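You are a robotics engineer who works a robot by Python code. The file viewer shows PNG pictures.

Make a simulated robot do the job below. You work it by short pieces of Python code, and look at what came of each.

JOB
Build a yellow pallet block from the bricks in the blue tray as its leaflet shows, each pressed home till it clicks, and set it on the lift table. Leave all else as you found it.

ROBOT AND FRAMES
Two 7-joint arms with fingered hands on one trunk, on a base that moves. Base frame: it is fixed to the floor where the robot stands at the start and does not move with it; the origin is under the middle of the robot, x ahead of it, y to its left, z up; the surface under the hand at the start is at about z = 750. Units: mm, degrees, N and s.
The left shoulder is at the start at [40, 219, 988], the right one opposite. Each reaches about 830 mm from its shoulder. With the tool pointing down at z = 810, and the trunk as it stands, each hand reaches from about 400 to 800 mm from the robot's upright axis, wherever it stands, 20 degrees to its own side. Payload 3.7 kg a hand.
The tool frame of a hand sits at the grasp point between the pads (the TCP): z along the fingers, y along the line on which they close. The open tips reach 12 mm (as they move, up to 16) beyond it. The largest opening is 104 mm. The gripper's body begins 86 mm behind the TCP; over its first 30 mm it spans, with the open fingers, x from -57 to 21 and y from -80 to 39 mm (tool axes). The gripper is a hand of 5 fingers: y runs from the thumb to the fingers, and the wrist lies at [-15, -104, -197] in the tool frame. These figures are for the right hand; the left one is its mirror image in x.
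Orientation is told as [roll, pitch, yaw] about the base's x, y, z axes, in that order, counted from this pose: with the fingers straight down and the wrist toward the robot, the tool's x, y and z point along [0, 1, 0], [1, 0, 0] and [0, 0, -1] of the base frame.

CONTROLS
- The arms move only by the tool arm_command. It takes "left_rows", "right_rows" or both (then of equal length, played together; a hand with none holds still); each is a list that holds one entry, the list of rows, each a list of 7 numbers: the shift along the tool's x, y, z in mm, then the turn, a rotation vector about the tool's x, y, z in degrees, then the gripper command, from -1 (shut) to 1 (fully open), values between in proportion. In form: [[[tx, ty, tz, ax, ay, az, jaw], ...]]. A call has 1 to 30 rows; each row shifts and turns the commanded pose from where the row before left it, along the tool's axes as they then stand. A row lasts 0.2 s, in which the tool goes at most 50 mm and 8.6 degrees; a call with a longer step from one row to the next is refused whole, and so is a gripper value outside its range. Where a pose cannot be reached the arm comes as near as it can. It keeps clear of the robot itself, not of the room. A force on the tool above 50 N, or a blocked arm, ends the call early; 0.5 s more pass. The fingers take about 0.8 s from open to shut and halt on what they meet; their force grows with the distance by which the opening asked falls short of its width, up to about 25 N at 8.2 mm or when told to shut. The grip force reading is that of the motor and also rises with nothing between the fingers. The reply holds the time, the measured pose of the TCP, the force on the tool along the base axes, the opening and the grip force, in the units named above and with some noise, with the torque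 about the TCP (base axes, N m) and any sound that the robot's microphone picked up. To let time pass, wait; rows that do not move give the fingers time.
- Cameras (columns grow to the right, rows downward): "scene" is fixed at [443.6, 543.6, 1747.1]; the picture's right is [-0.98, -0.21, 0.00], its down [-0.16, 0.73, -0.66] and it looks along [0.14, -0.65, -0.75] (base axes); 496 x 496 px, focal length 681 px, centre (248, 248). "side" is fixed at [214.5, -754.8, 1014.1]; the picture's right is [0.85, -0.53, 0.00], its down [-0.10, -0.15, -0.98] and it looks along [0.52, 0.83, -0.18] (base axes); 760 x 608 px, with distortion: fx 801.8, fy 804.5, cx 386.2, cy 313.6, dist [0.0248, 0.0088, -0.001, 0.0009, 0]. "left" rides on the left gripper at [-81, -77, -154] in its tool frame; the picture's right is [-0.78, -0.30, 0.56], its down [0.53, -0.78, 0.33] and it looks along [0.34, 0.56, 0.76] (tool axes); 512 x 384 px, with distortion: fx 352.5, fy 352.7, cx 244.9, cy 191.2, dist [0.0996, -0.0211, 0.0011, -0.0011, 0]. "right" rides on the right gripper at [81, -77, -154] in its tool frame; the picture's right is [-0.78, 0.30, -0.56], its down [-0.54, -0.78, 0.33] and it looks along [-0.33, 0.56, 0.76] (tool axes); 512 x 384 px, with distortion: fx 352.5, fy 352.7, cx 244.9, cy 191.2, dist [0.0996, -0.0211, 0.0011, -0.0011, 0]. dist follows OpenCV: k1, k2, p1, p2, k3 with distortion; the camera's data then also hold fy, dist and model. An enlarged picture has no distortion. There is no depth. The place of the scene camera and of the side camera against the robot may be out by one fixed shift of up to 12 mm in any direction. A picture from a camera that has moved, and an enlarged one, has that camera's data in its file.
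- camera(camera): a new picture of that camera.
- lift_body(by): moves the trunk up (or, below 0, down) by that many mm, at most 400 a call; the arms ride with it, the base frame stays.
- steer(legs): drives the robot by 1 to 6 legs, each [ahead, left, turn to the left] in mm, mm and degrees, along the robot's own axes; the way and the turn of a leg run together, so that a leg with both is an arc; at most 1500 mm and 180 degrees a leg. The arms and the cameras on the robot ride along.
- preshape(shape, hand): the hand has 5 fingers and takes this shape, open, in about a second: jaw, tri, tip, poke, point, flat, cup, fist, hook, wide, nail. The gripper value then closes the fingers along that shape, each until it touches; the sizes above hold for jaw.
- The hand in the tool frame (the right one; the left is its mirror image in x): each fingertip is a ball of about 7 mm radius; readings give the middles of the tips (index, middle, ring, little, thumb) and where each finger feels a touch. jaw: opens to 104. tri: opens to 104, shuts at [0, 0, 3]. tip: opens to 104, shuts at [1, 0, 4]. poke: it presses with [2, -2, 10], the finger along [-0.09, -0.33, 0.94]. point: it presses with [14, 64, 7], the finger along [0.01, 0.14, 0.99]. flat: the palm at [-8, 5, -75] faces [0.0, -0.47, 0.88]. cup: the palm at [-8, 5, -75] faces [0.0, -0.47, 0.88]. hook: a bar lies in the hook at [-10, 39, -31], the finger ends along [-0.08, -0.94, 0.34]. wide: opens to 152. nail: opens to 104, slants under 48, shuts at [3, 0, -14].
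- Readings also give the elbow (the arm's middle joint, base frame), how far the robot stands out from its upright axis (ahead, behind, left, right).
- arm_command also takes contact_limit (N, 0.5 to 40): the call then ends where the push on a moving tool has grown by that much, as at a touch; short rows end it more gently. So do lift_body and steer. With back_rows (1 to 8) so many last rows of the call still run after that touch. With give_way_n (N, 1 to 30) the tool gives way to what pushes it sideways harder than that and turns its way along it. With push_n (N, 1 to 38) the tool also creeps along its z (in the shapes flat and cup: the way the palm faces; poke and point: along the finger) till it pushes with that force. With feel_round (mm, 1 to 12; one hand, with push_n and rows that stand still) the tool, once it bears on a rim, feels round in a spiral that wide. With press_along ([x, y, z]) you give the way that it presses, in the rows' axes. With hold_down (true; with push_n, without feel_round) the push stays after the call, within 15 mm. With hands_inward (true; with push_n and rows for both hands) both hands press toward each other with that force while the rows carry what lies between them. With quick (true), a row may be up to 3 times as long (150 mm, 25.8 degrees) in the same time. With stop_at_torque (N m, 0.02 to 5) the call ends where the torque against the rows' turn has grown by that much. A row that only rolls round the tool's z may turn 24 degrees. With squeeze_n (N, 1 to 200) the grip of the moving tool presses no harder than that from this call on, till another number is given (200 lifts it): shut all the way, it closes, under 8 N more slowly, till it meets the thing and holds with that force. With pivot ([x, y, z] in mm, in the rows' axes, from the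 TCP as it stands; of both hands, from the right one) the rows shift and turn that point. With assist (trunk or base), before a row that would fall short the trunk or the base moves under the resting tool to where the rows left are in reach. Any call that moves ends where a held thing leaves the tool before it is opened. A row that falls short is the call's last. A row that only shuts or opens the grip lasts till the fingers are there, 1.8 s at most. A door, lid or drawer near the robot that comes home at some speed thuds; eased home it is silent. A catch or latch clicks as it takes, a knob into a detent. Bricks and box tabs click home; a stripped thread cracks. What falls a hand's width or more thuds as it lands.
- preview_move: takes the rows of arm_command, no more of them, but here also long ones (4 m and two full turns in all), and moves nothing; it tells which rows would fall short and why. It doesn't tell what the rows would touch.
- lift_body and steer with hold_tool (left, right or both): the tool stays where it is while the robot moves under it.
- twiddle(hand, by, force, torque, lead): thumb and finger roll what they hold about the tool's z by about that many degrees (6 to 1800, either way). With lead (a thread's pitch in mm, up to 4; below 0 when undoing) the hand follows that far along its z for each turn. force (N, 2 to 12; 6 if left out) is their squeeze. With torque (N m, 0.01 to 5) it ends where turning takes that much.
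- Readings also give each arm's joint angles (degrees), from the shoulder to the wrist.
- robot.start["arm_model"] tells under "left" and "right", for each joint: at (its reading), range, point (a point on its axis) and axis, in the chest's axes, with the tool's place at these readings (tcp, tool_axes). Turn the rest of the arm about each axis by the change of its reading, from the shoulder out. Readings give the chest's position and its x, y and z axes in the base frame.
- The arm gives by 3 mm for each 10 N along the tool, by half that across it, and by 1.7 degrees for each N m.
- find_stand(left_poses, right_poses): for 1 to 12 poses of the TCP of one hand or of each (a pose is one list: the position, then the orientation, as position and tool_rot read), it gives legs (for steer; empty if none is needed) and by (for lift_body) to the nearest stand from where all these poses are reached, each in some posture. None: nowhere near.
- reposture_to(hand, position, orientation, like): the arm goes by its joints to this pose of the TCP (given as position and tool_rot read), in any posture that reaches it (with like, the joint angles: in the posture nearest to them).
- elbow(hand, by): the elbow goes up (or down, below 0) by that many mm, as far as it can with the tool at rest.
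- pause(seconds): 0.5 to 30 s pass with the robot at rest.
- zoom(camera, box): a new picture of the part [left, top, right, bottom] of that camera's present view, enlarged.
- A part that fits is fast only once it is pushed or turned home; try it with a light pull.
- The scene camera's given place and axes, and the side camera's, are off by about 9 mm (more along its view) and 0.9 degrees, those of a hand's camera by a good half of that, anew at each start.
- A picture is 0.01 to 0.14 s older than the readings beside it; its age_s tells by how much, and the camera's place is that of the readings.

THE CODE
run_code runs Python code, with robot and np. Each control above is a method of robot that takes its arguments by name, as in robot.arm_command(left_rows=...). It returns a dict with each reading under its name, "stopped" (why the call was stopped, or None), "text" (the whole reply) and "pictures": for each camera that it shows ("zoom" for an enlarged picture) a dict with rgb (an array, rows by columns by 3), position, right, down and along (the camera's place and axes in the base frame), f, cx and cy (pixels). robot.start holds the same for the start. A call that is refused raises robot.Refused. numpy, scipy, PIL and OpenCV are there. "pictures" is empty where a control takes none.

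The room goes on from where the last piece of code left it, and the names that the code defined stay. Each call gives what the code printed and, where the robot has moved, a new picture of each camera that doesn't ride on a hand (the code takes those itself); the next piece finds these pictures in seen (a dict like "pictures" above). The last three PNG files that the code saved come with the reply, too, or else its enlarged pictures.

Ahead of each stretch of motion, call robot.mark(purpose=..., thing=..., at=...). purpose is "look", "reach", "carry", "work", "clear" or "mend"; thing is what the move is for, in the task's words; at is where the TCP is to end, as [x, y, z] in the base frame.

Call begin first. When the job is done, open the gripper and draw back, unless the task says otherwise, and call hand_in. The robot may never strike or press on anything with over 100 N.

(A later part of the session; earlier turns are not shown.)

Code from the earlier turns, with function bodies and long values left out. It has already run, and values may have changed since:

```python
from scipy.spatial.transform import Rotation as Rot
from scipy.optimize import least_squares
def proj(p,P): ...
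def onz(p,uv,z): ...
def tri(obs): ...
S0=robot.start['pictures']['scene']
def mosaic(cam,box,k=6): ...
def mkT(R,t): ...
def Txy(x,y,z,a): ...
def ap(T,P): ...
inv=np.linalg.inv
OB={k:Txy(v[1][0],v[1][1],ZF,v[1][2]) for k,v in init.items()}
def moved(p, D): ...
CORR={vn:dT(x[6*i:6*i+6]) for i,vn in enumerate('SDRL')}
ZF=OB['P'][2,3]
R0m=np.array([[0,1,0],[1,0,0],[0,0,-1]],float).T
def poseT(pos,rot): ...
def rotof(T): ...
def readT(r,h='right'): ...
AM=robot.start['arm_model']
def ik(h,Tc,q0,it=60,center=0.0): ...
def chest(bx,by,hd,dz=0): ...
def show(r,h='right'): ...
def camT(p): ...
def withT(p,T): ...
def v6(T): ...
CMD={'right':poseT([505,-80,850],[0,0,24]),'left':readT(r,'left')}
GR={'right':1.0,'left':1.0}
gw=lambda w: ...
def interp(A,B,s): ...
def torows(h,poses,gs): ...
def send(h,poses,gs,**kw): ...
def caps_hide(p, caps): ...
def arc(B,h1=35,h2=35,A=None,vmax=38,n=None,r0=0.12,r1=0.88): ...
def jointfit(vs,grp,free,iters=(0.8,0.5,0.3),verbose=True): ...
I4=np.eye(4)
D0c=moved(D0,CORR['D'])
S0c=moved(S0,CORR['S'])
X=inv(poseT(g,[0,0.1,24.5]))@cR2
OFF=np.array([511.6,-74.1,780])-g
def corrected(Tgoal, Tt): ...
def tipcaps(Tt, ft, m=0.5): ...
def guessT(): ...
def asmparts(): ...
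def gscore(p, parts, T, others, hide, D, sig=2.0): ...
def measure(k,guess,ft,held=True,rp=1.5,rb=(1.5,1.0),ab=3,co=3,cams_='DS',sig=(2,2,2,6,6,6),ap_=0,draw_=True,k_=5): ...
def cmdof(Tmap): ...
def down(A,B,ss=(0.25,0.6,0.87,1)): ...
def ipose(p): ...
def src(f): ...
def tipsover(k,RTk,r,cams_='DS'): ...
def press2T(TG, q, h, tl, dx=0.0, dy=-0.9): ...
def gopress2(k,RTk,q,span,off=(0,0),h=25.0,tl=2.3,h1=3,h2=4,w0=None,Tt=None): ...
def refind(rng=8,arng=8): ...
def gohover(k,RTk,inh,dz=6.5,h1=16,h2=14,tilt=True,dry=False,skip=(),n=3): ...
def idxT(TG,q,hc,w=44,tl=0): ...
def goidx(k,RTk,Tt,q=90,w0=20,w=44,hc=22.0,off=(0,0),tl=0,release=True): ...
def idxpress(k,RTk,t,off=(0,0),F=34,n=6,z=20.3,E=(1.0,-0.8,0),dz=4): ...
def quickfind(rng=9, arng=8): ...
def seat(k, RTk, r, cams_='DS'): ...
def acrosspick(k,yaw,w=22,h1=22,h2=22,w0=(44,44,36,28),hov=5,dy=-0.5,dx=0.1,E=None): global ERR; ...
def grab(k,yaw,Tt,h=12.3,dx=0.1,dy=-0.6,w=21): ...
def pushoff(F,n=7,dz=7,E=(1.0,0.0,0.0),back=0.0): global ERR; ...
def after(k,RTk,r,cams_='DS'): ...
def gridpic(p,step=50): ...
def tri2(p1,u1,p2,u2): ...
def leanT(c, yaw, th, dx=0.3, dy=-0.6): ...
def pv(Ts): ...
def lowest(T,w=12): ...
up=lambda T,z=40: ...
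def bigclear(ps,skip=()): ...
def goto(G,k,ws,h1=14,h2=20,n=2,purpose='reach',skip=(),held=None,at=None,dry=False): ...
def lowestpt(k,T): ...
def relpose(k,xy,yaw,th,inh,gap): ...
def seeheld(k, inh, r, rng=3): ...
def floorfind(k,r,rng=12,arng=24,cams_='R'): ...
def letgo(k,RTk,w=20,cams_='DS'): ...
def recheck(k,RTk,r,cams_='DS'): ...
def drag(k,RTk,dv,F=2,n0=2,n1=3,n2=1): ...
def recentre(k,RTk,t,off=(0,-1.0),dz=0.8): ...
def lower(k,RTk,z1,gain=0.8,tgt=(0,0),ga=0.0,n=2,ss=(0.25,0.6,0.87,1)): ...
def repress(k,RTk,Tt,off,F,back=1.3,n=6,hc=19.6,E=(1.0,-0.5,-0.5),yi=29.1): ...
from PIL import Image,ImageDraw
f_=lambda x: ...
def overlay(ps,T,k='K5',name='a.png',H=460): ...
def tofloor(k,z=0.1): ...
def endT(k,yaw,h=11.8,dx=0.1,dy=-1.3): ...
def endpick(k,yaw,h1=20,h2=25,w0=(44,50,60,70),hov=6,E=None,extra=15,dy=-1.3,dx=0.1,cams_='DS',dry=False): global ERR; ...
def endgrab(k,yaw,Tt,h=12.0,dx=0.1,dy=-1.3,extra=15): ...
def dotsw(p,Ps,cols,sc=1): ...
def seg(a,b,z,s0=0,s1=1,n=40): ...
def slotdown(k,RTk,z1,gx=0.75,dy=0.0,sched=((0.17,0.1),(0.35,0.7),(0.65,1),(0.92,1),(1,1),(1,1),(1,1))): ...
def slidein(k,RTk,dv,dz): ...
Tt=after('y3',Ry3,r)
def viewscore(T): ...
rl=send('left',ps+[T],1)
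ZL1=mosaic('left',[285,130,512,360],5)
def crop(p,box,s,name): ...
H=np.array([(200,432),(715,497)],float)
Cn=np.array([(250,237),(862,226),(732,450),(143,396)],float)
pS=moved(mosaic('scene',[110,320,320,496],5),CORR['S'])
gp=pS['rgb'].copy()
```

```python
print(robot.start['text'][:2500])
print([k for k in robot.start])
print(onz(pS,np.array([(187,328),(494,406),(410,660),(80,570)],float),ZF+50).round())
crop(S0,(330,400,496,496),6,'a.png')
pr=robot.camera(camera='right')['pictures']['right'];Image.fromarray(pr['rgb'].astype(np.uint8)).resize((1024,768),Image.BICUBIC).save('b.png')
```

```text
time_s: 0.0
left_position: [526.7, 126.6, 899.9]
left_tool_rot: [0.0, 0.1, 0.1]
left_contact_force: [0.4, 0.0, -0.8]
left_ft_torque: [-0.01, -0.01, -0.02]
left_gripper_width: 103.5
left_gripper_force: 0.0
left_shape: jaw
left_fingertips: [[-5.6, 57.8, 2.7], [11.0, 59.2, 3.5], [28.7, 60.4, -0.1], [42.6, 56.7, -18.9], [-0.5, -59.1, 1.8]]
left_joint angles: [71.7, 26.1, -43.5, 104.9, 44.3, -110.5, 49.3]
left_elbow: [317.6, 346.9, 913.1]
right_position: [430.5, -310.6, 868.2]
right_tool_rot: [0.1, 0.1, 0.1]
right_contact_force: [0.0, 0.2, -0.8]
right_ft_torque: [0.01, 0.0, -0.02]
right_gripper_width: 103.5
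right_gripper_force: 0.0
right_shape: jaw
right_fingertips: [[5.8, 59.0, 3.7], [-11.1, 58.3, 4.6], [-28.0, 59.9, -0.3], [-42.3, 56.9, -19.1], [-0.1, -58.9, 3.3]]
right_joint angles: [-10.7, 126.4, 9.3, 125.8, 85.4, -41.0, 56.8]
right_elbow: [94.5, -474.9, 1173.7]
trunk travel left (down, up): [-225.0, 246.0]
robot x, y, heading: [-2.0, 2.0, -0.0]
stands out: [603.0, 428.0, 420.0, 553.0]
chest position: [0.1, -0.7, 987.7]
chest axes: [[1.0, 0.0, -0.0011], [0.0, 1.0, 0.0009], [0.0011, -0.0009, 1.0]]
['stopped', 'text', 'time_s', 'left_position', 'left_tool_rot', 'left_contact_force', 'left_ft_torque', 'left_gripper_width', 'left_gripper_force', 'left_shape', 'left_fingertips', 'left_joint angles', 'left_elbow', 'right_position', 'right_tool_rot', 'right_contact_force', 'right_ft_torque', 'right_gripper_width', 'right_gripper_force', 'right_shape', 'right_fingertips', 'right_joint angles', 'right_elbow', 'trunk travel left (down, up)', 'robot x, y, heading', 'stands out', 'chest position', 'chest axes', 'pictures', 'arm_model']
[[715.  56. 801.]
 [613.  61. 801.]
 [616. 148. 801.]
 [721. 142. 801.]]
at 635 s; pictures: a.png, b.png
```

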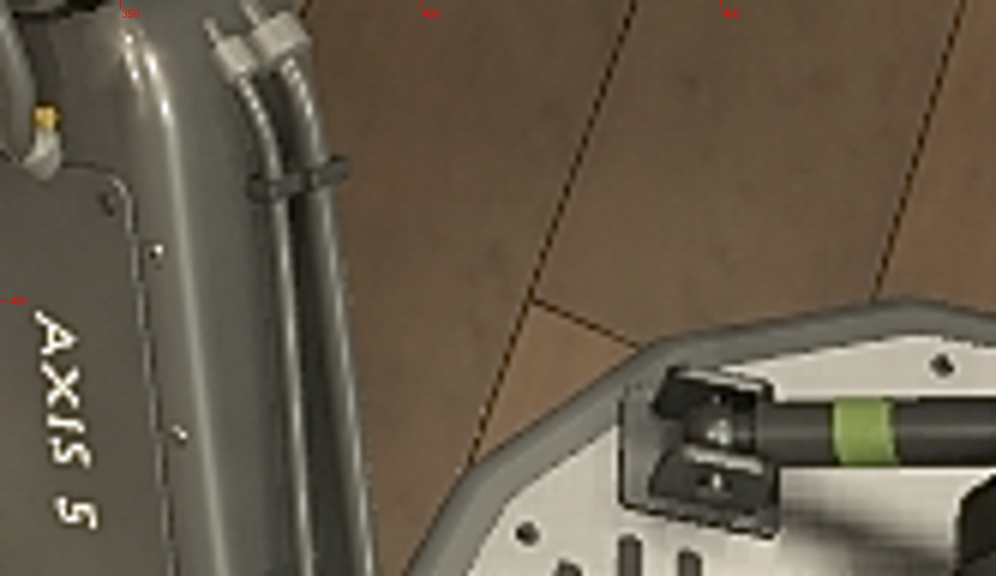

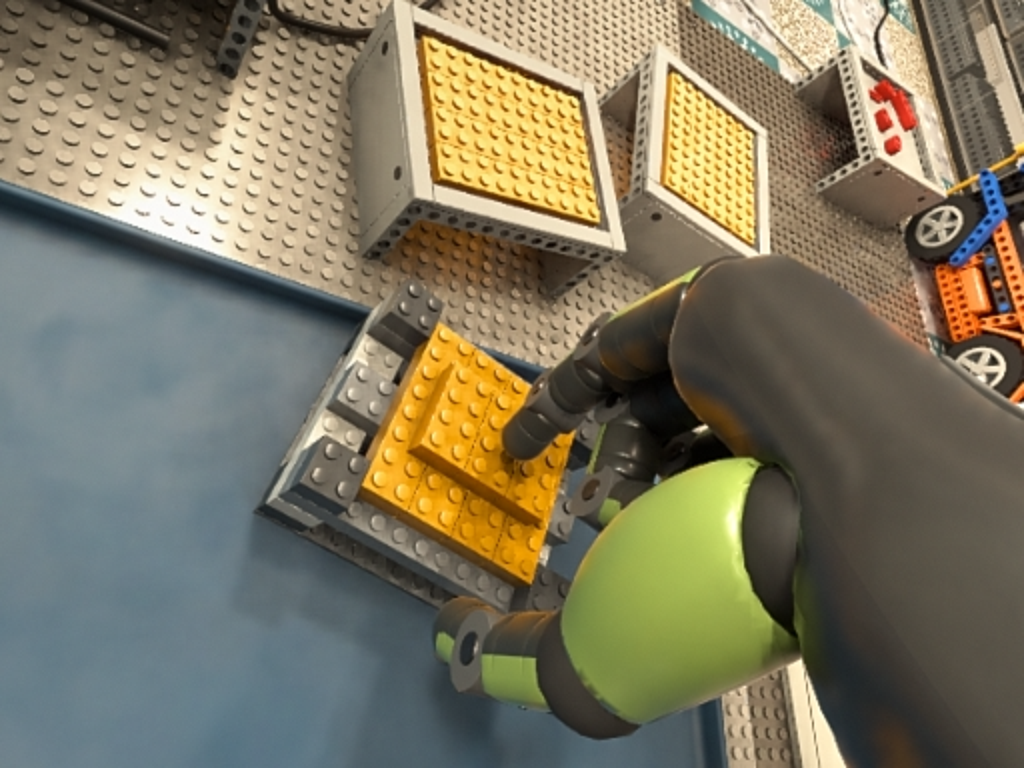

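```python
E_=np.array([(398,496),(408,478),(437,457),(480,450),(496,452)],float)
for z in (100,200,300,400):
    P=onz(S0c,E_,z)[:,:2]-[-2,2];print(z,P.round().tolist(),np.linalg.norm(P,axis=1).round())
q0=np.array(rl['right_joint angles'])
for (bx,by,hd,dz) in ((64,52,20,12),(64,52,25,12),(64,52,30,12),(64,52,25,100),(64,52,30,100),(64,52,35,100),(90,150,15,100),(100,200,0,100),(110,250,0,100),(110,250,10,100)):
    out=[]
    for z in (948,990):
        q,e,m=ik('right',inv(chest(bx,by,hd,dz))@poseT([594,351,z],[0,0,76.2]),q0,center=0.5);out.append((round(e,1),q.round().tolist(),m.min().round()))
    print(bx,by,hd,dz,out)
```

```text
100 [[219.0, -162.0], [198.0, -213.0], [129.0, -285.0], [22.0, -329.0], [-19.0, -332.0]] [272. 291. 313. 330. 333.]
200 [[233.0, -118.0], [213.0, -166.0], [148.0, -234.0], [47.0, -275.0], [10.0, -278.0]] [261. 270. 277. 279. 278.]
300 [[247.0, -74.0], [228.0, -119.0], [168.0, -183.0], [73.0, -221.0], [38.0, -224.0]] [258. 258. 248. 233. 227.]
400 [[261.0, -30.0], [243.0, -72.0], [187.0, -131.0], [99.0, -167.0], [66.0, -170.0]] [262. 254. 229. 194. 182.]
64 52 20 12 [(np.float64(0.0), [100.0, -2.0, -75.0, 44.0, 93.0, -70.0, -9.0], np.float64(21.0)), (np.float64(0.0), [105.0, -5.0, -74.0, 36.0, 95.0, -74.0, -13.0], np.float64(18.0))]
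64 52 25 12 [(np.float64(0.0), [99.0, 7.0, -76.0, 54.0, 91.0, -71.0, -3.0], np.float64(30.0)), (np.float64(0.0), [104.0, 4.0, -75.0, 48.0, 93.0, -74.0, -6.0], np.float64(27.0))]
64 52 30 12 [(np.float64(0.0), [99.0, 15.0, -76.0, 62.0, 89.0, -71.0, 2.0], np.float64(38.0)), (np.float64(0.0), [103.0, 13.0, -76.0, 57.0, 92.0, -75.0, -1.0], np.float64(36.0))]
64 52 25 100 [(np.float64(0.0), [90.0, 10.0, -77.0, 61.0, 84.0, -64.0, -1.0], np.float64(33.0)), (np.float64(0.0), [94.0, 9.0, -76.0, 59.0, 87.0, -67.0, -2.0], np.float64(32.0))]
64 52 30 100 [(np.float64(0.0), [89.0, 18.0, -77.0, 69.0, 82.0, -65.0, 4.0], np.float64(41.0)), (np.float64(0.0), [94.0, 17.0, -77.0, 66.0, 86.0, -68.0, 3.0], np.float64(40.0))]
64 52 35 100 [(np.float64(0.0), [89.0, 26.0, -77.0, 75.0, 81.0, -65.0, 8.0], np.float64(49.0)), (np.float64(0.0), [94.0, 25.0, -77.0, 73.0, 85.0, -68.0, 7.0], np.float64(47.0))]
90 150 15 100 [(np.float64(0.0), [89.0, 15.0, -78.0, 78.0, 86.0, -64.0, 1.0], np.float64(38.0)), (np.float64(0.0), [94.0, 14.0, -77.0, 75.0, 90.0, -67.0, 1.0], np.float64(37.0))]
100 200 0 100 [(np.float64(0.0), [90.0, 3.0, -78.0, 71.0, 91.0, -64.0, -9.0], np.float64(26.0)), (np.float64(0.0), [94.0, 2.0, -77.0, 69.0, 95.0, -67.0, -9.0], np.float64(25.0))]
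110 250 0 100 [(np.float64(0.0), [89.0, 12.0, -77.0, 82.0, 91.0, -65.0, -8.0], np.float64(35.0)), (np.float64(0.0), [93.0, 11.0, -76.0, 80.0, 95.0, -68.0, -8.0], np.float64(34.0))]
110 250 10 100 [(np.float64(0.0), [88.0, 26.0, -77.0, 93.0, 89.0, -65.0, 0.0], np.float64(49.0)), (np.float64(0.0), [93.0, 25.0, -76.0, 91.0, 93.0, -68.0, -0.0], np.float64(47.0))]
at 635 s; pictures: none, as the robot has not moved
```

```python
def blockT(h,dx=-2.0,dy=-0.3): return OB['P']@Txy(0,0,h,90)@mkT(R0m,[0,0,0])@mkT(np.eye(3),[-dx,-dy,0])
G=blockT(80);A=CMD['right'];B=corrected(G,Tt)
ps=[Txy(0,0,z,0)@interp(A,B,s) for s,z in ((0.15,2),(0.5,3),(0.85,1.5),(1,0))]
robot.mark(purpose='reach',thing='yellow pallet block',at=blockT(29.5)[:3,3].tolist())
r=send('right',ps,[gw(x) for x in (60,80,100,104)])
r=robot.preshape(shape='tri',hand='right');show(r);print(r['right_fingertips']);SHAPE='tri';GR['right']=1.0
Tt,_=measure(None,None,r['right_fingertips'],held=False,rp=1.5,ap_=0.7,k_=2,co=4)
print('tips in plate',ap(inv(OB['P'])@Tt,np.array(r['right_fingertips'])).round(1).tolist())
```

```text
t 635.8 pos [623.8, -29.5, 832.8] rot [0.1, 0.3, 56.9] F [-0.6, 0.7, 0.0] Tq [0.02, -0.04, 0.0] w 98.3 gf 0.0 stopped: None
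    {"right joints allow a turn about the tool's z of": [170.0, -80.0]}
t 636.7 pos [623.8, -29.5, 832.4] rot [0.1, 0.3, 56.9] F [0.3, 1.2, -0.2] Tq [-0.01, 0.01, -0.01] w 94.0 gf 0.0 stopped: None
[[8.4, 58.3, 2.9], [-9.2, 52.9, 5.2], [-25.0, -7.0, -56.5], [-35.7, -7.9, -61.7], [0.1, -60.4, 0.3]]
[('R', 'A', 3307, 3771, 0.31), ('D', 'A', 3783, 3967, 0.39), ('S', 'A', 2904, 3332, 0.31)]
plate moved [ 0.  0. -0.]
 tool [625.14 -30.03 832.4 ] [ 0.11  0.17 56.96]  minus cmd [ 1.76  1.21 -1.3 ] [0.1  0.24 0.11]
tips in plate [[-10.4, 61.0, 76.0], [7.2, 55.6, 73.6], [23.1, -4.1, 135.5], [33.8, -5.0, 140.7], [-2.1, -57.7, 79.0]]
at 637 s; pictures: scene, side, a.png
```

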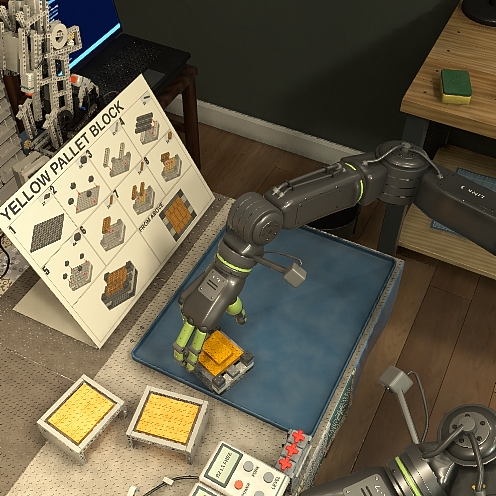

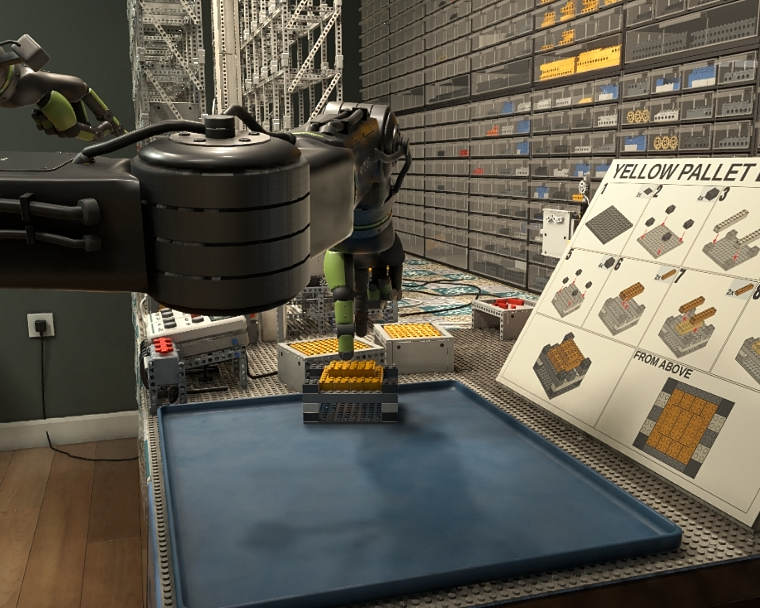

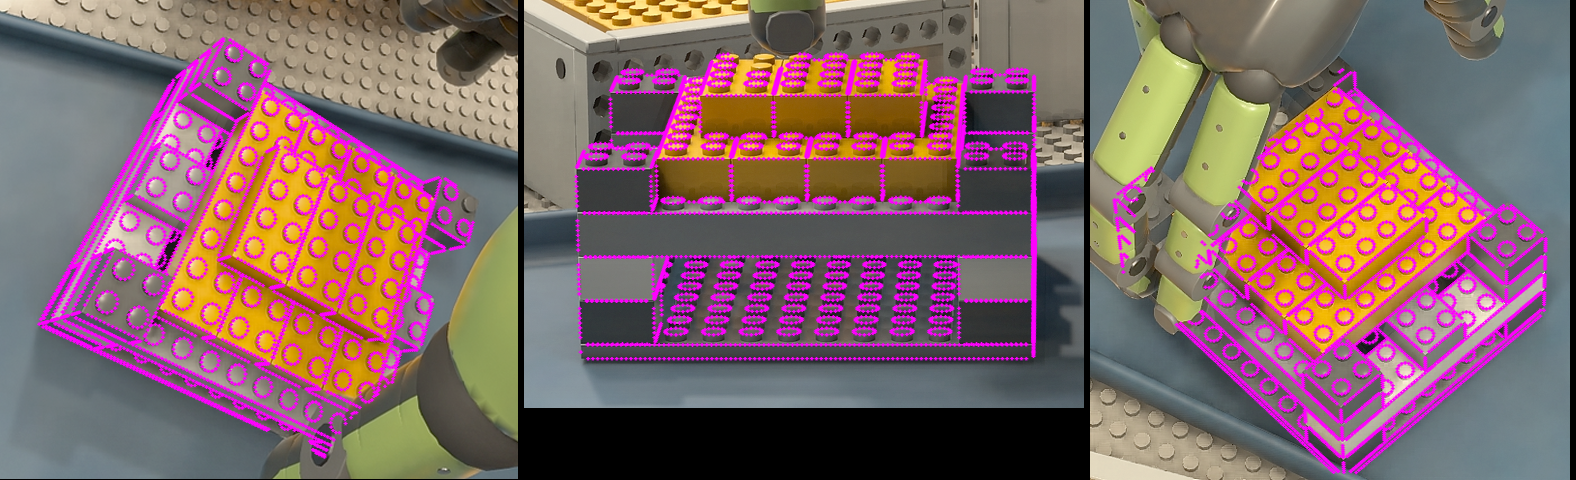

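```python
G=blockT(29.6,dx=0,dy=-0.3);A=CMD['right'];B=corrected(G,Tt)
robot.mark(purpose='reach',thing='yellow pallet block',at=G[:3,3].tolist())
ps=down(A,B,(0.12,0.38,0.68,0.9,1))+[B,B]
r=send('right',ps,[1,1,1,gw(100),gw(96),gw(94),gw(68)],squeeze_n=7.5);print(r['right_fingertips'])
Tt,_=measure(None,None,r['right_fingertips'],held=False,rp=2.5,ap_=1.4,k_=2,co=4)
print('tips in plate',ap(inv(OB['P'])@Tt,np.array(r['right_fingertips'])).round(1).tolist())
```

```text
t 644.1 pos [624.4, -35.2, 780.9] rot [-0.3, 0.2, 56.9] F [0.4, -0.8, -0.5] Tq [0.0, 0.02, 0.01] w 75.1 gf 7.4 stopped: None
    {'left_mean force': [0.06, 0.03, -0.04], 'right_mean force': [0.27, 0.04, 0.24], 'right_touch': [[9.2, 39.7, 4.5], [-9.2, 40.4, 3.9], None, None, [0.0, -40.6, 3.1]], "right joints allow a turn about the tool's z of": [180.0, -80.0]}
[[8.9, 44.8, 4.3], [-9.0, 45.0, 4.2], [-25.1, -4.4, -65.4], [-37.7, -5.3, -71.6], [0.0, -44.5, 2.4]]
[('R', 'A', 2353, 2549, 0.31), ('D', 'A', 3066, 3327, 0.42), ('S', 'A', 2280, 2728, 0.31)]
plate moved [-0.06 -1.3   0.11]
 tool [625.23 -35.33 780.64] [-0.2  -0.11 57.01]  minus cmd [ 1.49 -0.99 -3.63] [-0.1   0.16  0.12]
tips in plate [[-7.8, 44.4, 23.0], [10.1, 44.6, 23.2], [25.8, -5.0, 92.8], [38.4, -5.9, 99.0], [1.0, -44.9, 24.8]]
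at 645 s; pictures: scene, side, a.png
```

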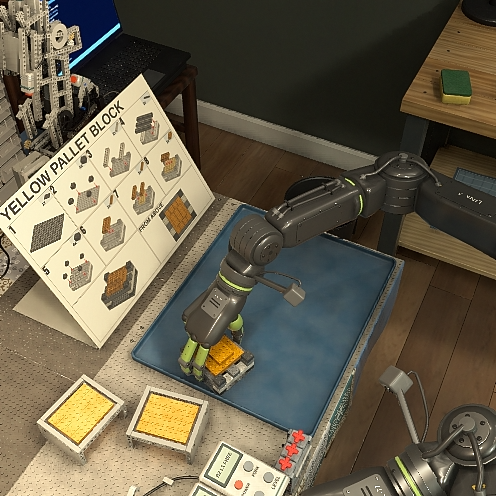

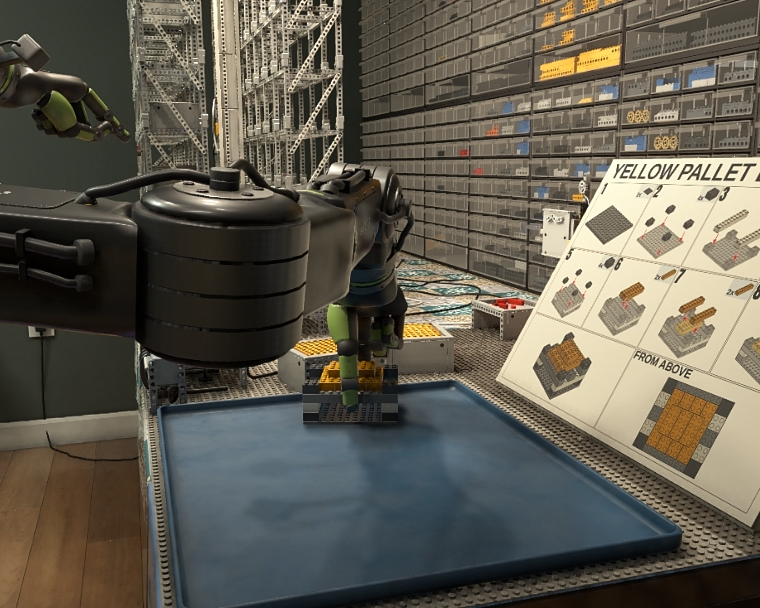

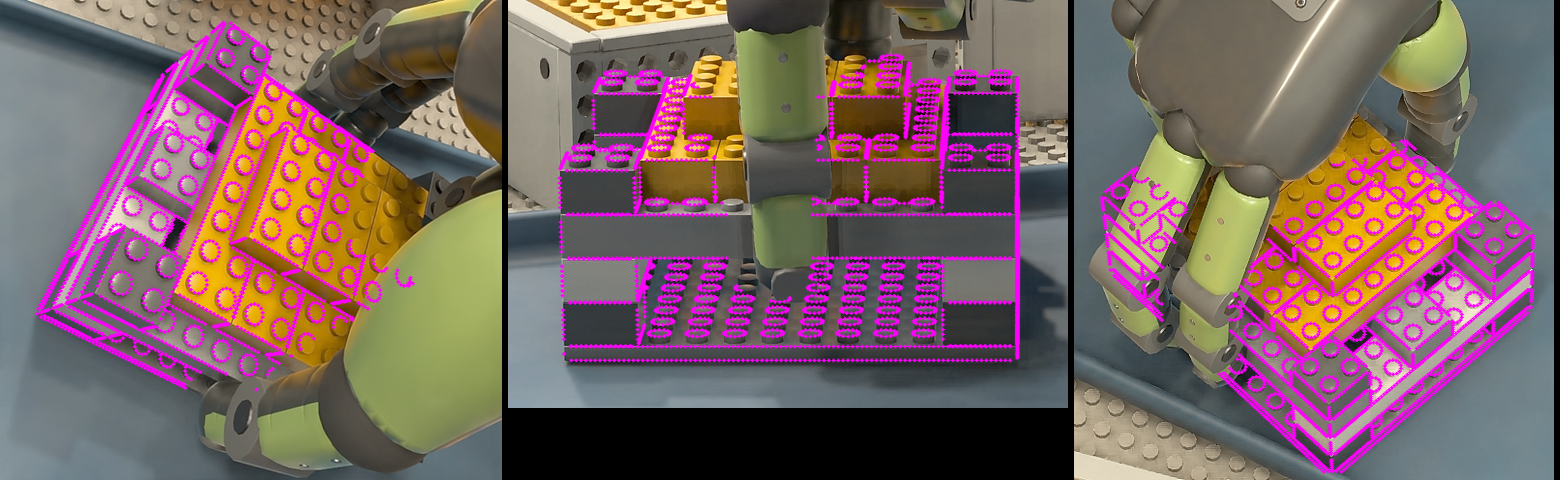

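```python
INH=inv(Tt)@OB['P'];print(v6(INH@mkT(R0m,[0,0,0])))
TURN=28.0;PIV=Txy(64,52,0,0);MT=PIV@Txy(0,0,0,TURN)@inv(PIV)
TL=Txy(594,351,920,76.2-90)
Ghov=inv(MT)@Txy(0,0,42,0)@TL@inv(INH);print(v6(Ghov)[:3],rotof(Ghov))
ERR=np.array([1.0,0.,-1.0])
B=cmdof(Ghov);ps=arc(B,h1=110,h2=0,vmax=30)
print(len(ps),[np.round(p[:3,3]).tolist() for p in ps])
print(robot.preview_move(right_rows=[torows('right',ps,[GR['right']]*len(ps))])['text'].split('\n')[0])
A=CMD['right'];B1=Txy(0,0,30,0)@A
robot.mark(purpose='carry',thing='yellow pallet block',at=[594,351,950])
r=send('right',[interp(A,B1,s) for s in (0.08,0.3,0.62,0.9,1)]+[B1,B1],GR['right']);print(r['right_fingertips'])
pD=moved(mosaic('side',[290,330,410,430],6),CORR['D']);crop(pD,(0,0,pD['rgb'].shape[1],pD['rgb'].shape[0]),1.4,'a.png')
```

```text
[ 1.13  0.36 27.27  0.26  0.11 89.91]
[672.82  66.2  989.27] [-0.23 -0.1  48.11]
10 [[624.0, -34.0, 805.0], [625.0, -32.0, 829.0], [627.0, -28.0, 855.0], [630.0, -20.0, 880.0], [636.0, -9.0, 905.0], [642.0, 5.0, 929.0], [650.0, 21.0, 949.0], [658.0, 37.0, 967.0], [665.0, 53.0, 982.0], [672.0, 67.0, 993.0]]
every row is in reach
t 648.7 pos [624.0, -33.7, 811.7] rot [-0.2, 0.2, 56.9] F [0.7, 0.0, -0.2] Tq [0.0, 0.04, 0.0] w 76.2 gf 7.3 stopped: None
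    {'left_mean force': [-0.13, 0.18, -0.06], 'right_mean force': [0.17, 0.11, -0.5], 'right_touch': [[8.7, 40.2, 3.8], [-8.7, 40.7, 3.6], None, None, [-0.2, -39.4, 4.0]], "right joints allow a turn about the tool's z of": [170.0, -80.0]}
[[7.5, 44.7, 4.1], [-9.0, 45.0, 4.2], [-25.1, -4.4, -65.4], [-37.7, -5.3, -71.6], [0.2, -46.3, 3.3]]
at 649 s; pictures: scene, side, a.png
```

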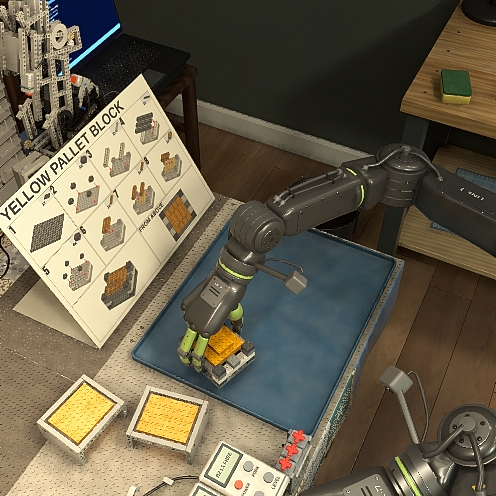

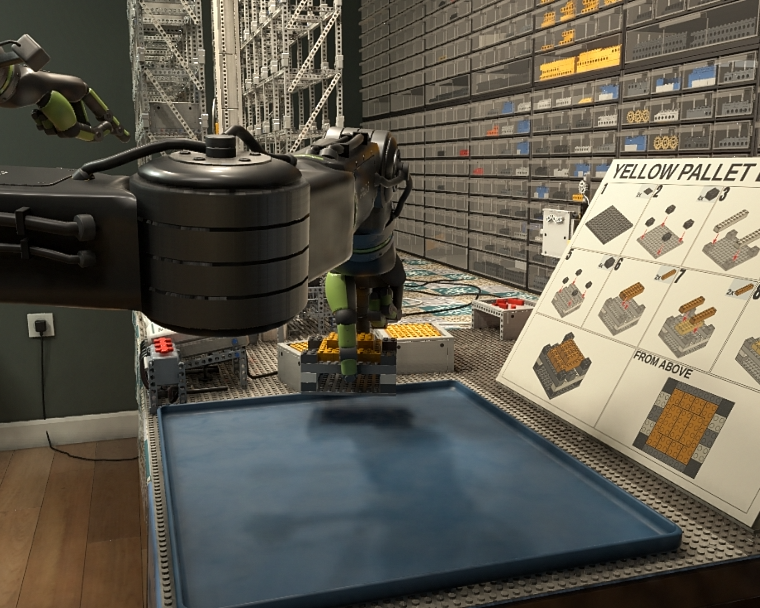

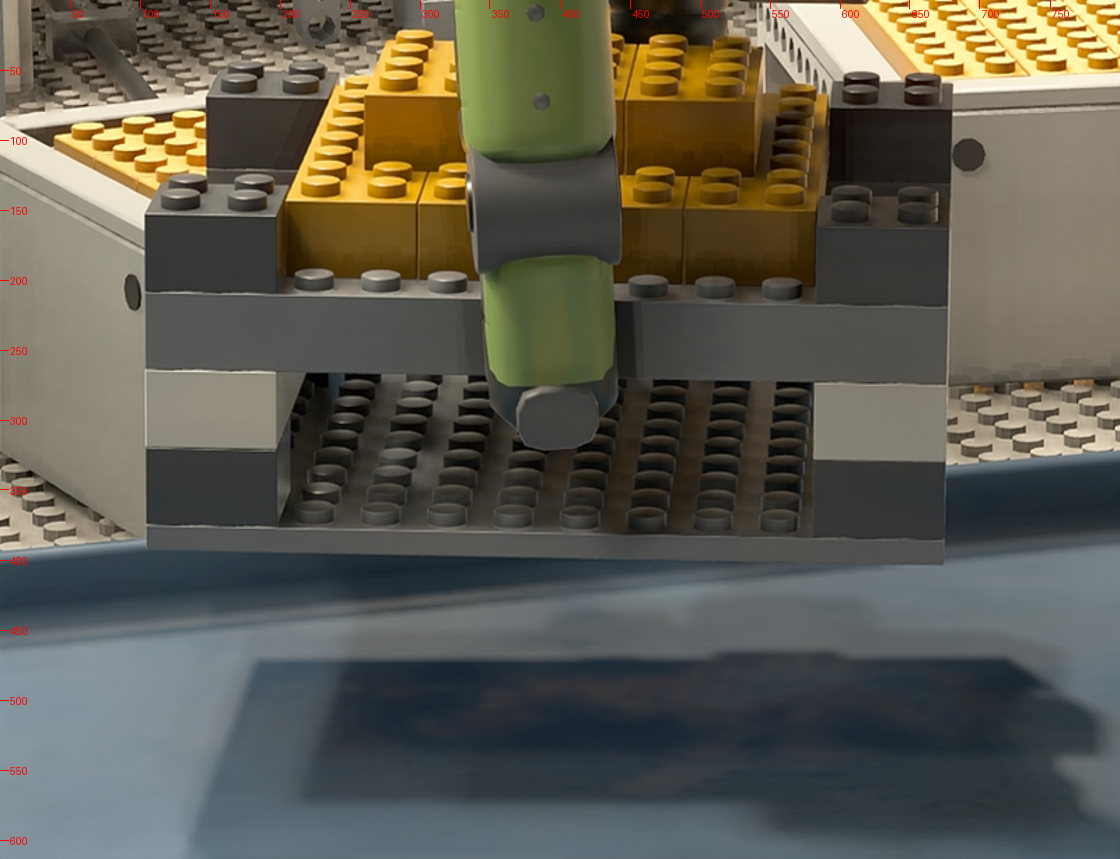

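```python
ps=arc(B,h1=85,h2=0,vmax=26)
ps=[interp(CMD['right'],ps[0],0.4)]+ps[:-1]+[interp(ps[-2],ps[-1],0.7),ps[-1]]
print(len(ps),[np.round(p[:3,3]).tolist() for p in ps])
r=send('right',ps+[B,B],GR['right']);print(r['right_fingertips'])
PR2=robot.camera(camera='right')['pictures']['right'];Image.fromarray(PR2['rgb'].astype(np.uint8)).resize((1024,768),Image.BICUBIC).save('b.png')
ZD2=moved(mosaic('side',[150,200,300,330],6),CORR['D']);crop(ZD2,(0,0,ZD2['rgb'].shape[1],ZD2['rgb'].shape[0]),1.3,'a.png')
```

```text
12 [[624.0, -34.0, 822.0], [624.0, -34.0, 833.0], [625.0, -32.0, 854.0], [628.0, -26.0, 875.0], [632.0, -17.0, 897.0], [638.0, -5.0, 918.0], [644.0, 9.0, 937.0], [651.0, 24.0, 955.0], [659.0, 39.0, 970.0], [666.0, 54.0, 983.0], [670.0, 63.0, 990.0], [672.0, 67.0, 993.0]]
t 654.6 pos [673.7, 68.2, 991.0] rot [-0.3, 0.1, 47.9] F [-0.3, 0.0, -0.7] Tq [0.0, 0.01, 0.02] w 76.2 gf 7.8 stopped: None
    {'left_mean force': [0.15, -0.24, -0.03], 'right_mean force': [0.14, -0.32, -0.67], 'right_touch': [[7.6, 39.7, 3.9], [-9.5, 40.5, 4.1], None, None, [-0.2, -40.4, 3.2]], "right joints allow a turn about the tool's z of": [90.0, -30.0]}
[[7.5, 44.7, 4.1], [-9.0, 45.0, 4.2], [-25.1, -4.4, -65.4], [-37.7, -5.3, -71.6], [0.2, -46.3, 3.3]]
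at 656 s; pictures: scene, side, b.png, a.png
```

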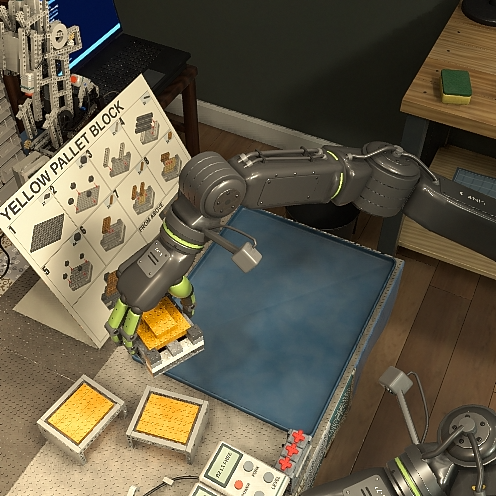

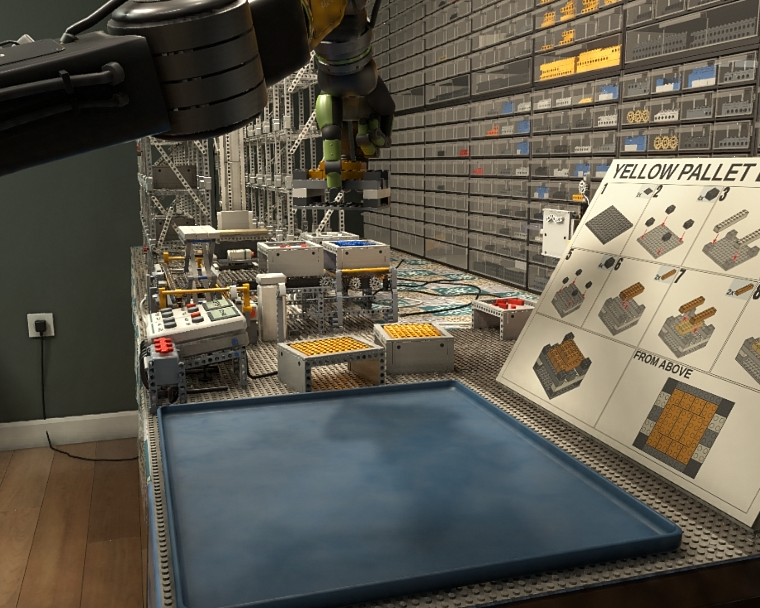

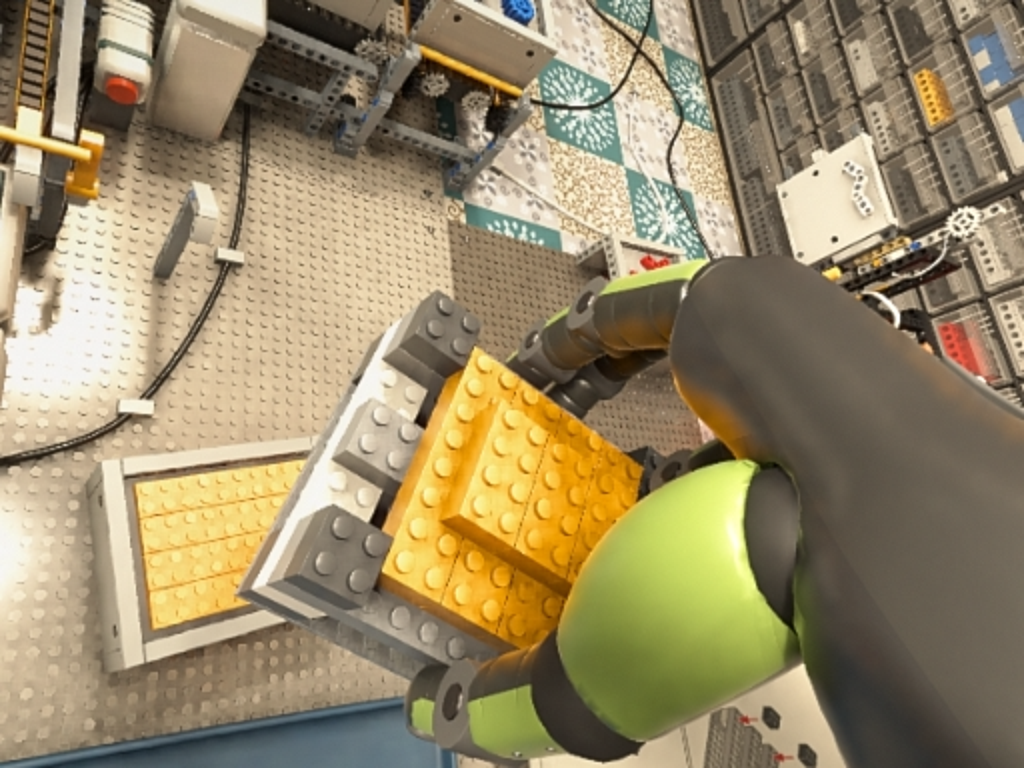

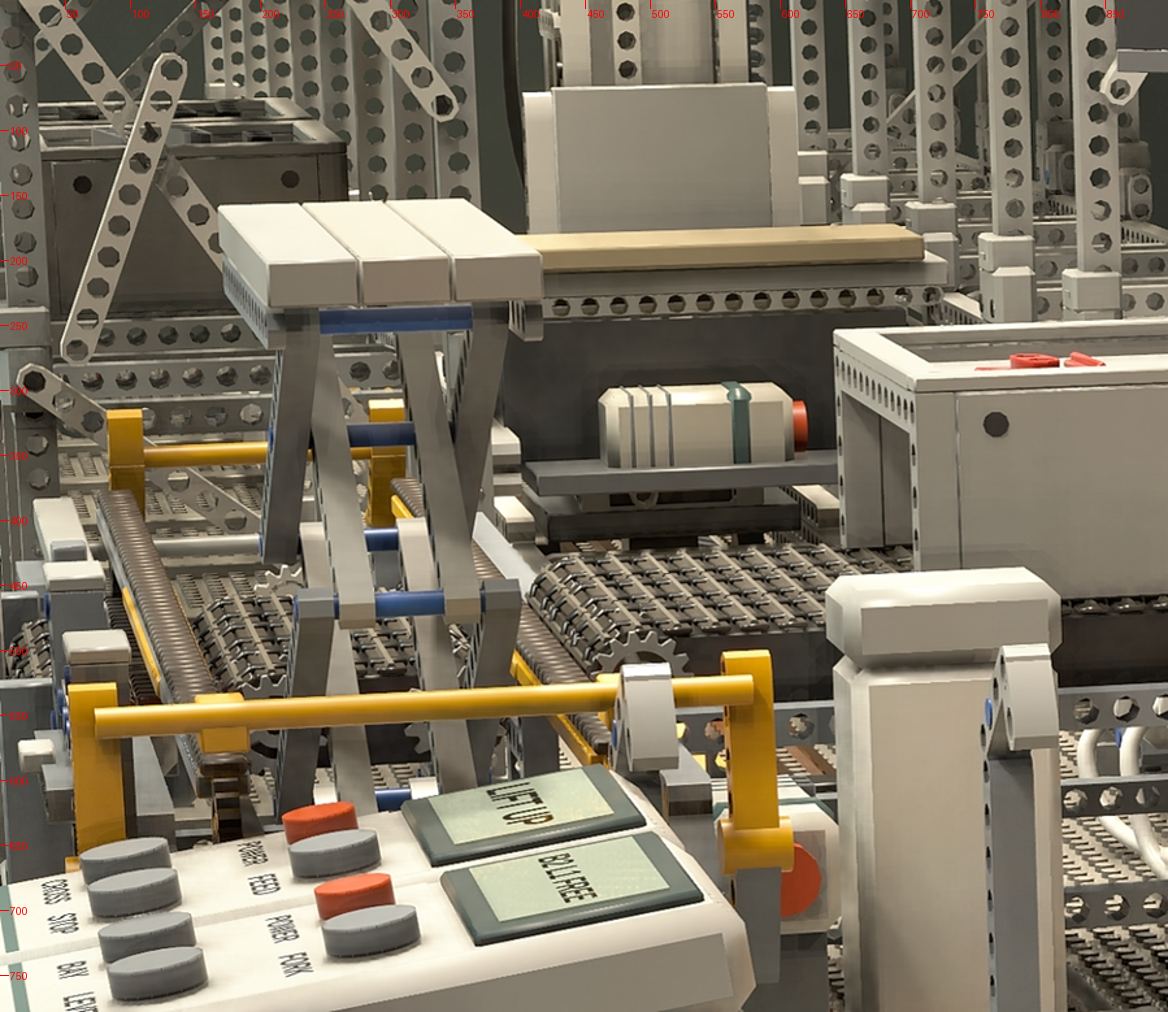

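```python
uD=np.array([(467,199),(540,252),(268,265),(219,207)],float)/1.3-0.1;uL=np.array([(250.5,236.5),(859,224.5),(732,451),(141,395)],float)
for a,b in zip(uL,uD): print(tri2(ZL1,a,ZD2,b))
def rect(x): return ap(Txy(x[0],x[1],x[2],x[3]),np.array([[x[4]/2,-x[5]/2,0],[-x[4]/2,-x[5]/2,0],[-x[4]/2,x[5]/2,0],[x[4]/2,x[5]/2,0]]))
def f_(x):
    P=rect(x);pl_=withT(ZL1,mkT(Rot.from_rotvec(np.radians(x[9:12])).as_matrix(),[0,0,0])@mkT(camT(ZL1)[:3,:3],[0,0,0]));pl_['position']=ZL1['position']-OFF+x[6:9]
    return np.r_[(proj(ZD2,P)-uD).ravel()/1.0,(proj(pl_,P)-uL).ravel()/2.0,x[6:9]/3.5,x[9:12]/0.35]
s=least_squares(f_,[594,351,920,76.2,130,45,0,0,0,0,0,0]);print(s.x.round(2),s.fun[:16].round(1));print(np.sqrt(np.diag(inv(s.jac.T@s.jac))).round(1))
LTx=s.x[:6].copy()
```

```text
(array([635.4, 411.4, 919.2]), 3.1)
(array([602.5, 283.5, 919.6]), 2.7)
(array([558.6, 294.3, 919.1]), 1.9)
(array([590.2, 420.8, 919.4]), 2.6)
[597.46 351.76 920.18  75.69 131.51  45.54  -0.07  -0.52   4.67   0.07  -0.02  -0.25] [-1.1  0.6  0.6  1.6 -0.3 -1.9  0.8 -0.2  0.8  0.3  0.5 -0.4 -0.5  0.2 -0.7 -0.2]
[1.7 4.9 0.4 0.1 1.8 0.3 1.8 3.4 2.  0.3 0.3 0.2]
at 656 s; pictures: none, as the robot has not moved
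```

```python
robot.mark(purpose='carry',thing='yellow pallet block',at=[597,352,950])
r=robot.steer(legs=[[0,0,TURN]]);show(r);print(r['robot x, y, heading'],r['right_fingertips'],r['right_elbow'],r['left_position'])
PR3=robot.camera(camera='right')['pictures']['right'];Image.fromarray(PR3['rgb'].astype(np.uint8)).resize((1024,768),Image.BICUBIC).save('b.png')
ZD3=moved(mosaic('side',[130,160,280,270],6),CORR['D']);crop(ZD3,(0,0,ZD3['rgb'].shape[1],ZD3['rgb'].shape[0]),1.3,'a.png')
```

```text
t 662.5 pos [594.1, 350.7, 990.3] rot [-0.3, 0.2, 75.9] F [1.0, -0.5, -0.5] Tq [-0.01, -0.03, 0.02] w 73.8 gf 8.1 stopped: None
    {'right_touch': [[7.7, 40.1, 4.6], [-8.9, 39.9, 4.0], None, None, [0.0, -40.7, 3.1]]}
[61.5, 51.4, 27.8] [[7.5, 44.7, 4.1], [-9.0, 45.0, 4.2], [-25.1, -4.4, -65.4], [-37.7, -5.3, -71.6], [0.2, -46.3, 3.3]] [484.0, -10.7, 1081.8] [275.0, 474.6, 1019.9]
at 662 s; pictures: scene, side, b.png, a.png
```

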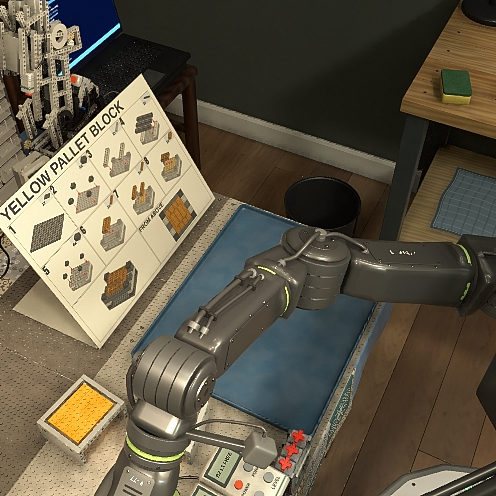

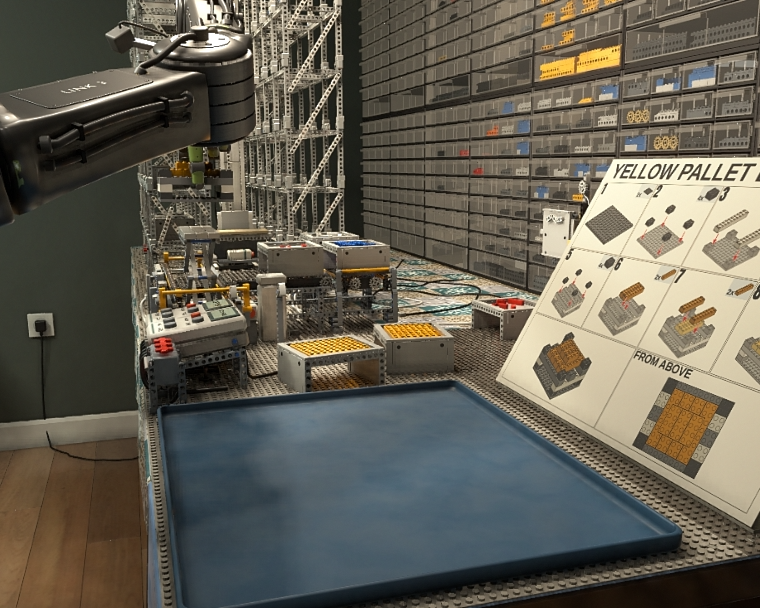

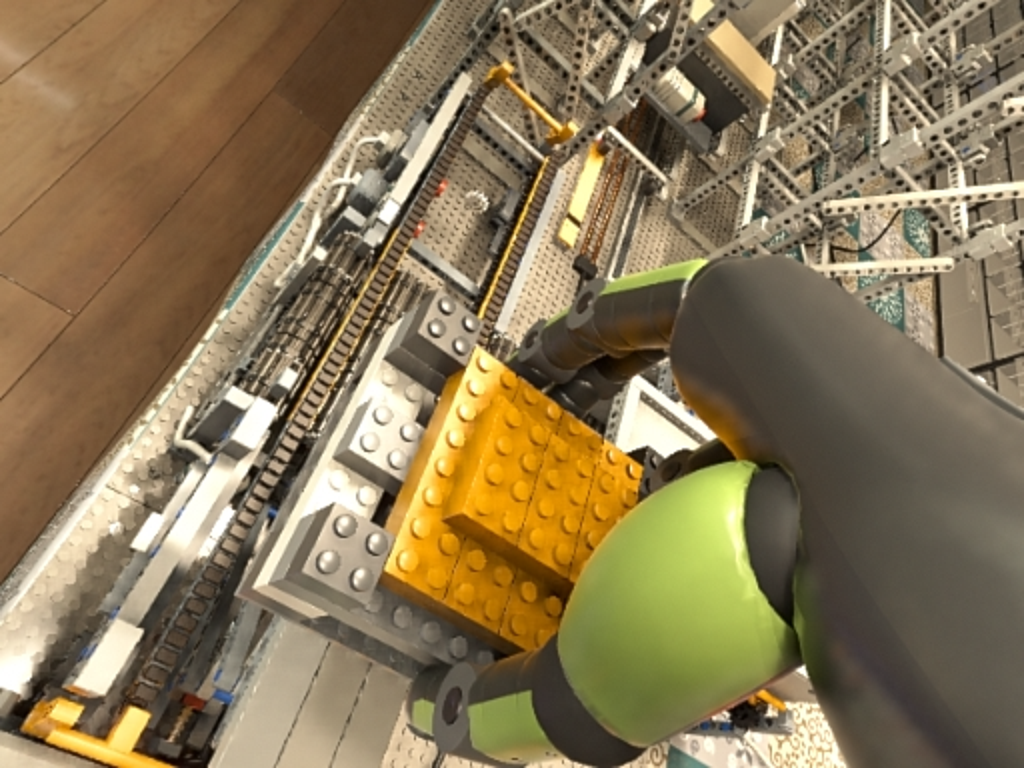

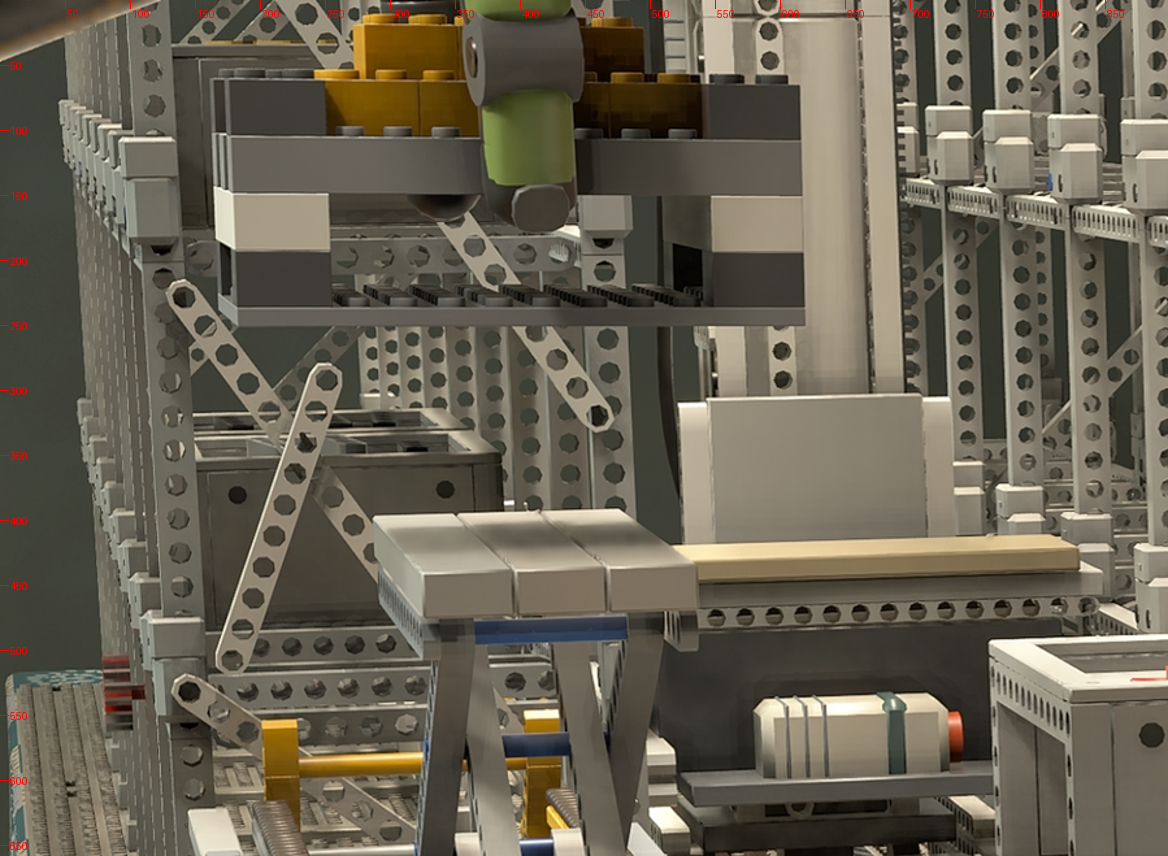

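```python
M=Txy(61.5,51.4,0,27.8)@inv(Txy(63.9,52.0,0,0))
for h in ('left','right'): CMD[h]=M@CMD[h]
ERR=readT(r)[:3,3]-CMD['right'][:3,3];print('ERR',ERR)
def blockfit(pD,r,name='a.png',rng=5,held=True,T0=None):
    Tt=guessT();Tb=Tt@INH if T0 is None else T0;parts=asmparts();ft=r['right_fingertips']
    hd=caps_hide(pD,tipcaps(Tt,ft));D=np.array([[a*np.cos(np.radians(-19)),a*np.sin(np.radians(-19)),z] for a in np.arange(-rng,rng+.1,.4) for z in np.arange(-rng,rng+.1,.4)])
    sc,_=gscore(pD,parts,Tb,[],hd,D);Tb=Txy(*D[sc.argmax()],0)@Tb;print('coarse',D[sc.argmax()].round(1))
    ps_,G_,Dv,Ms=jointfit([dict(p=pD,hide=hd,sig=[0]*6,tag='D',piv=I4,skip=[])],{'A':(parts,Tb)},{'A':(2,2,2,2,2,2)},iters=(1.5,1.0,0.6,0.4))
    return G_['A']
Tb=blockfit(ZD3,r);LTT=Txy(LTx[0],LTx[1],LTx[2],LTx[3]-90)
print('block in lift frame',v6(inv(LTT)@Tb),' by readings',v6(inv(LTT)@guessT()@INH))
pc=lambda T:ap(T,np.array([[a*47.9,b*39.9,0] for a,b in((1,1),(1,-1),(-1,-1),(-1,1))]))
edges=lambda P:np.concatenate([np.linspace(P[i],P[(i+1)%4],25) for i in range(4)])
dotsw(ZD3,[edges(pc(Tb)),edges(rect(LTx))],['red','lime'],1.3).save('a.png')
pr=withT(PR3,guessT()@X)
dotsw(pr,[edges(pc(guessT()@INH)),edges(rect(LTx))],['red','lime'],2).save('b.png')
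PL3=robot.camera(camera='left')['pictures']['left'];Image.fromarray(PL3['rgb'].astype(np.uint8)).resize((1024,768),Image.BICUBIC).save('c.png')
```

```text
ERR [ 1.84  3.04 -2.59]
coarse [ 2.1 -0.7  0.2]
[('D', 'A', 3610, 4087, 0.52)]
block in lift frame [-2.32 -3.64 39.77 -0.32  1.22  0.23]  by readings [-3.69 -1.71 40.24  0.   -0.    0.31]
at 662 s; pictures: a.png, b.png, c.png
```

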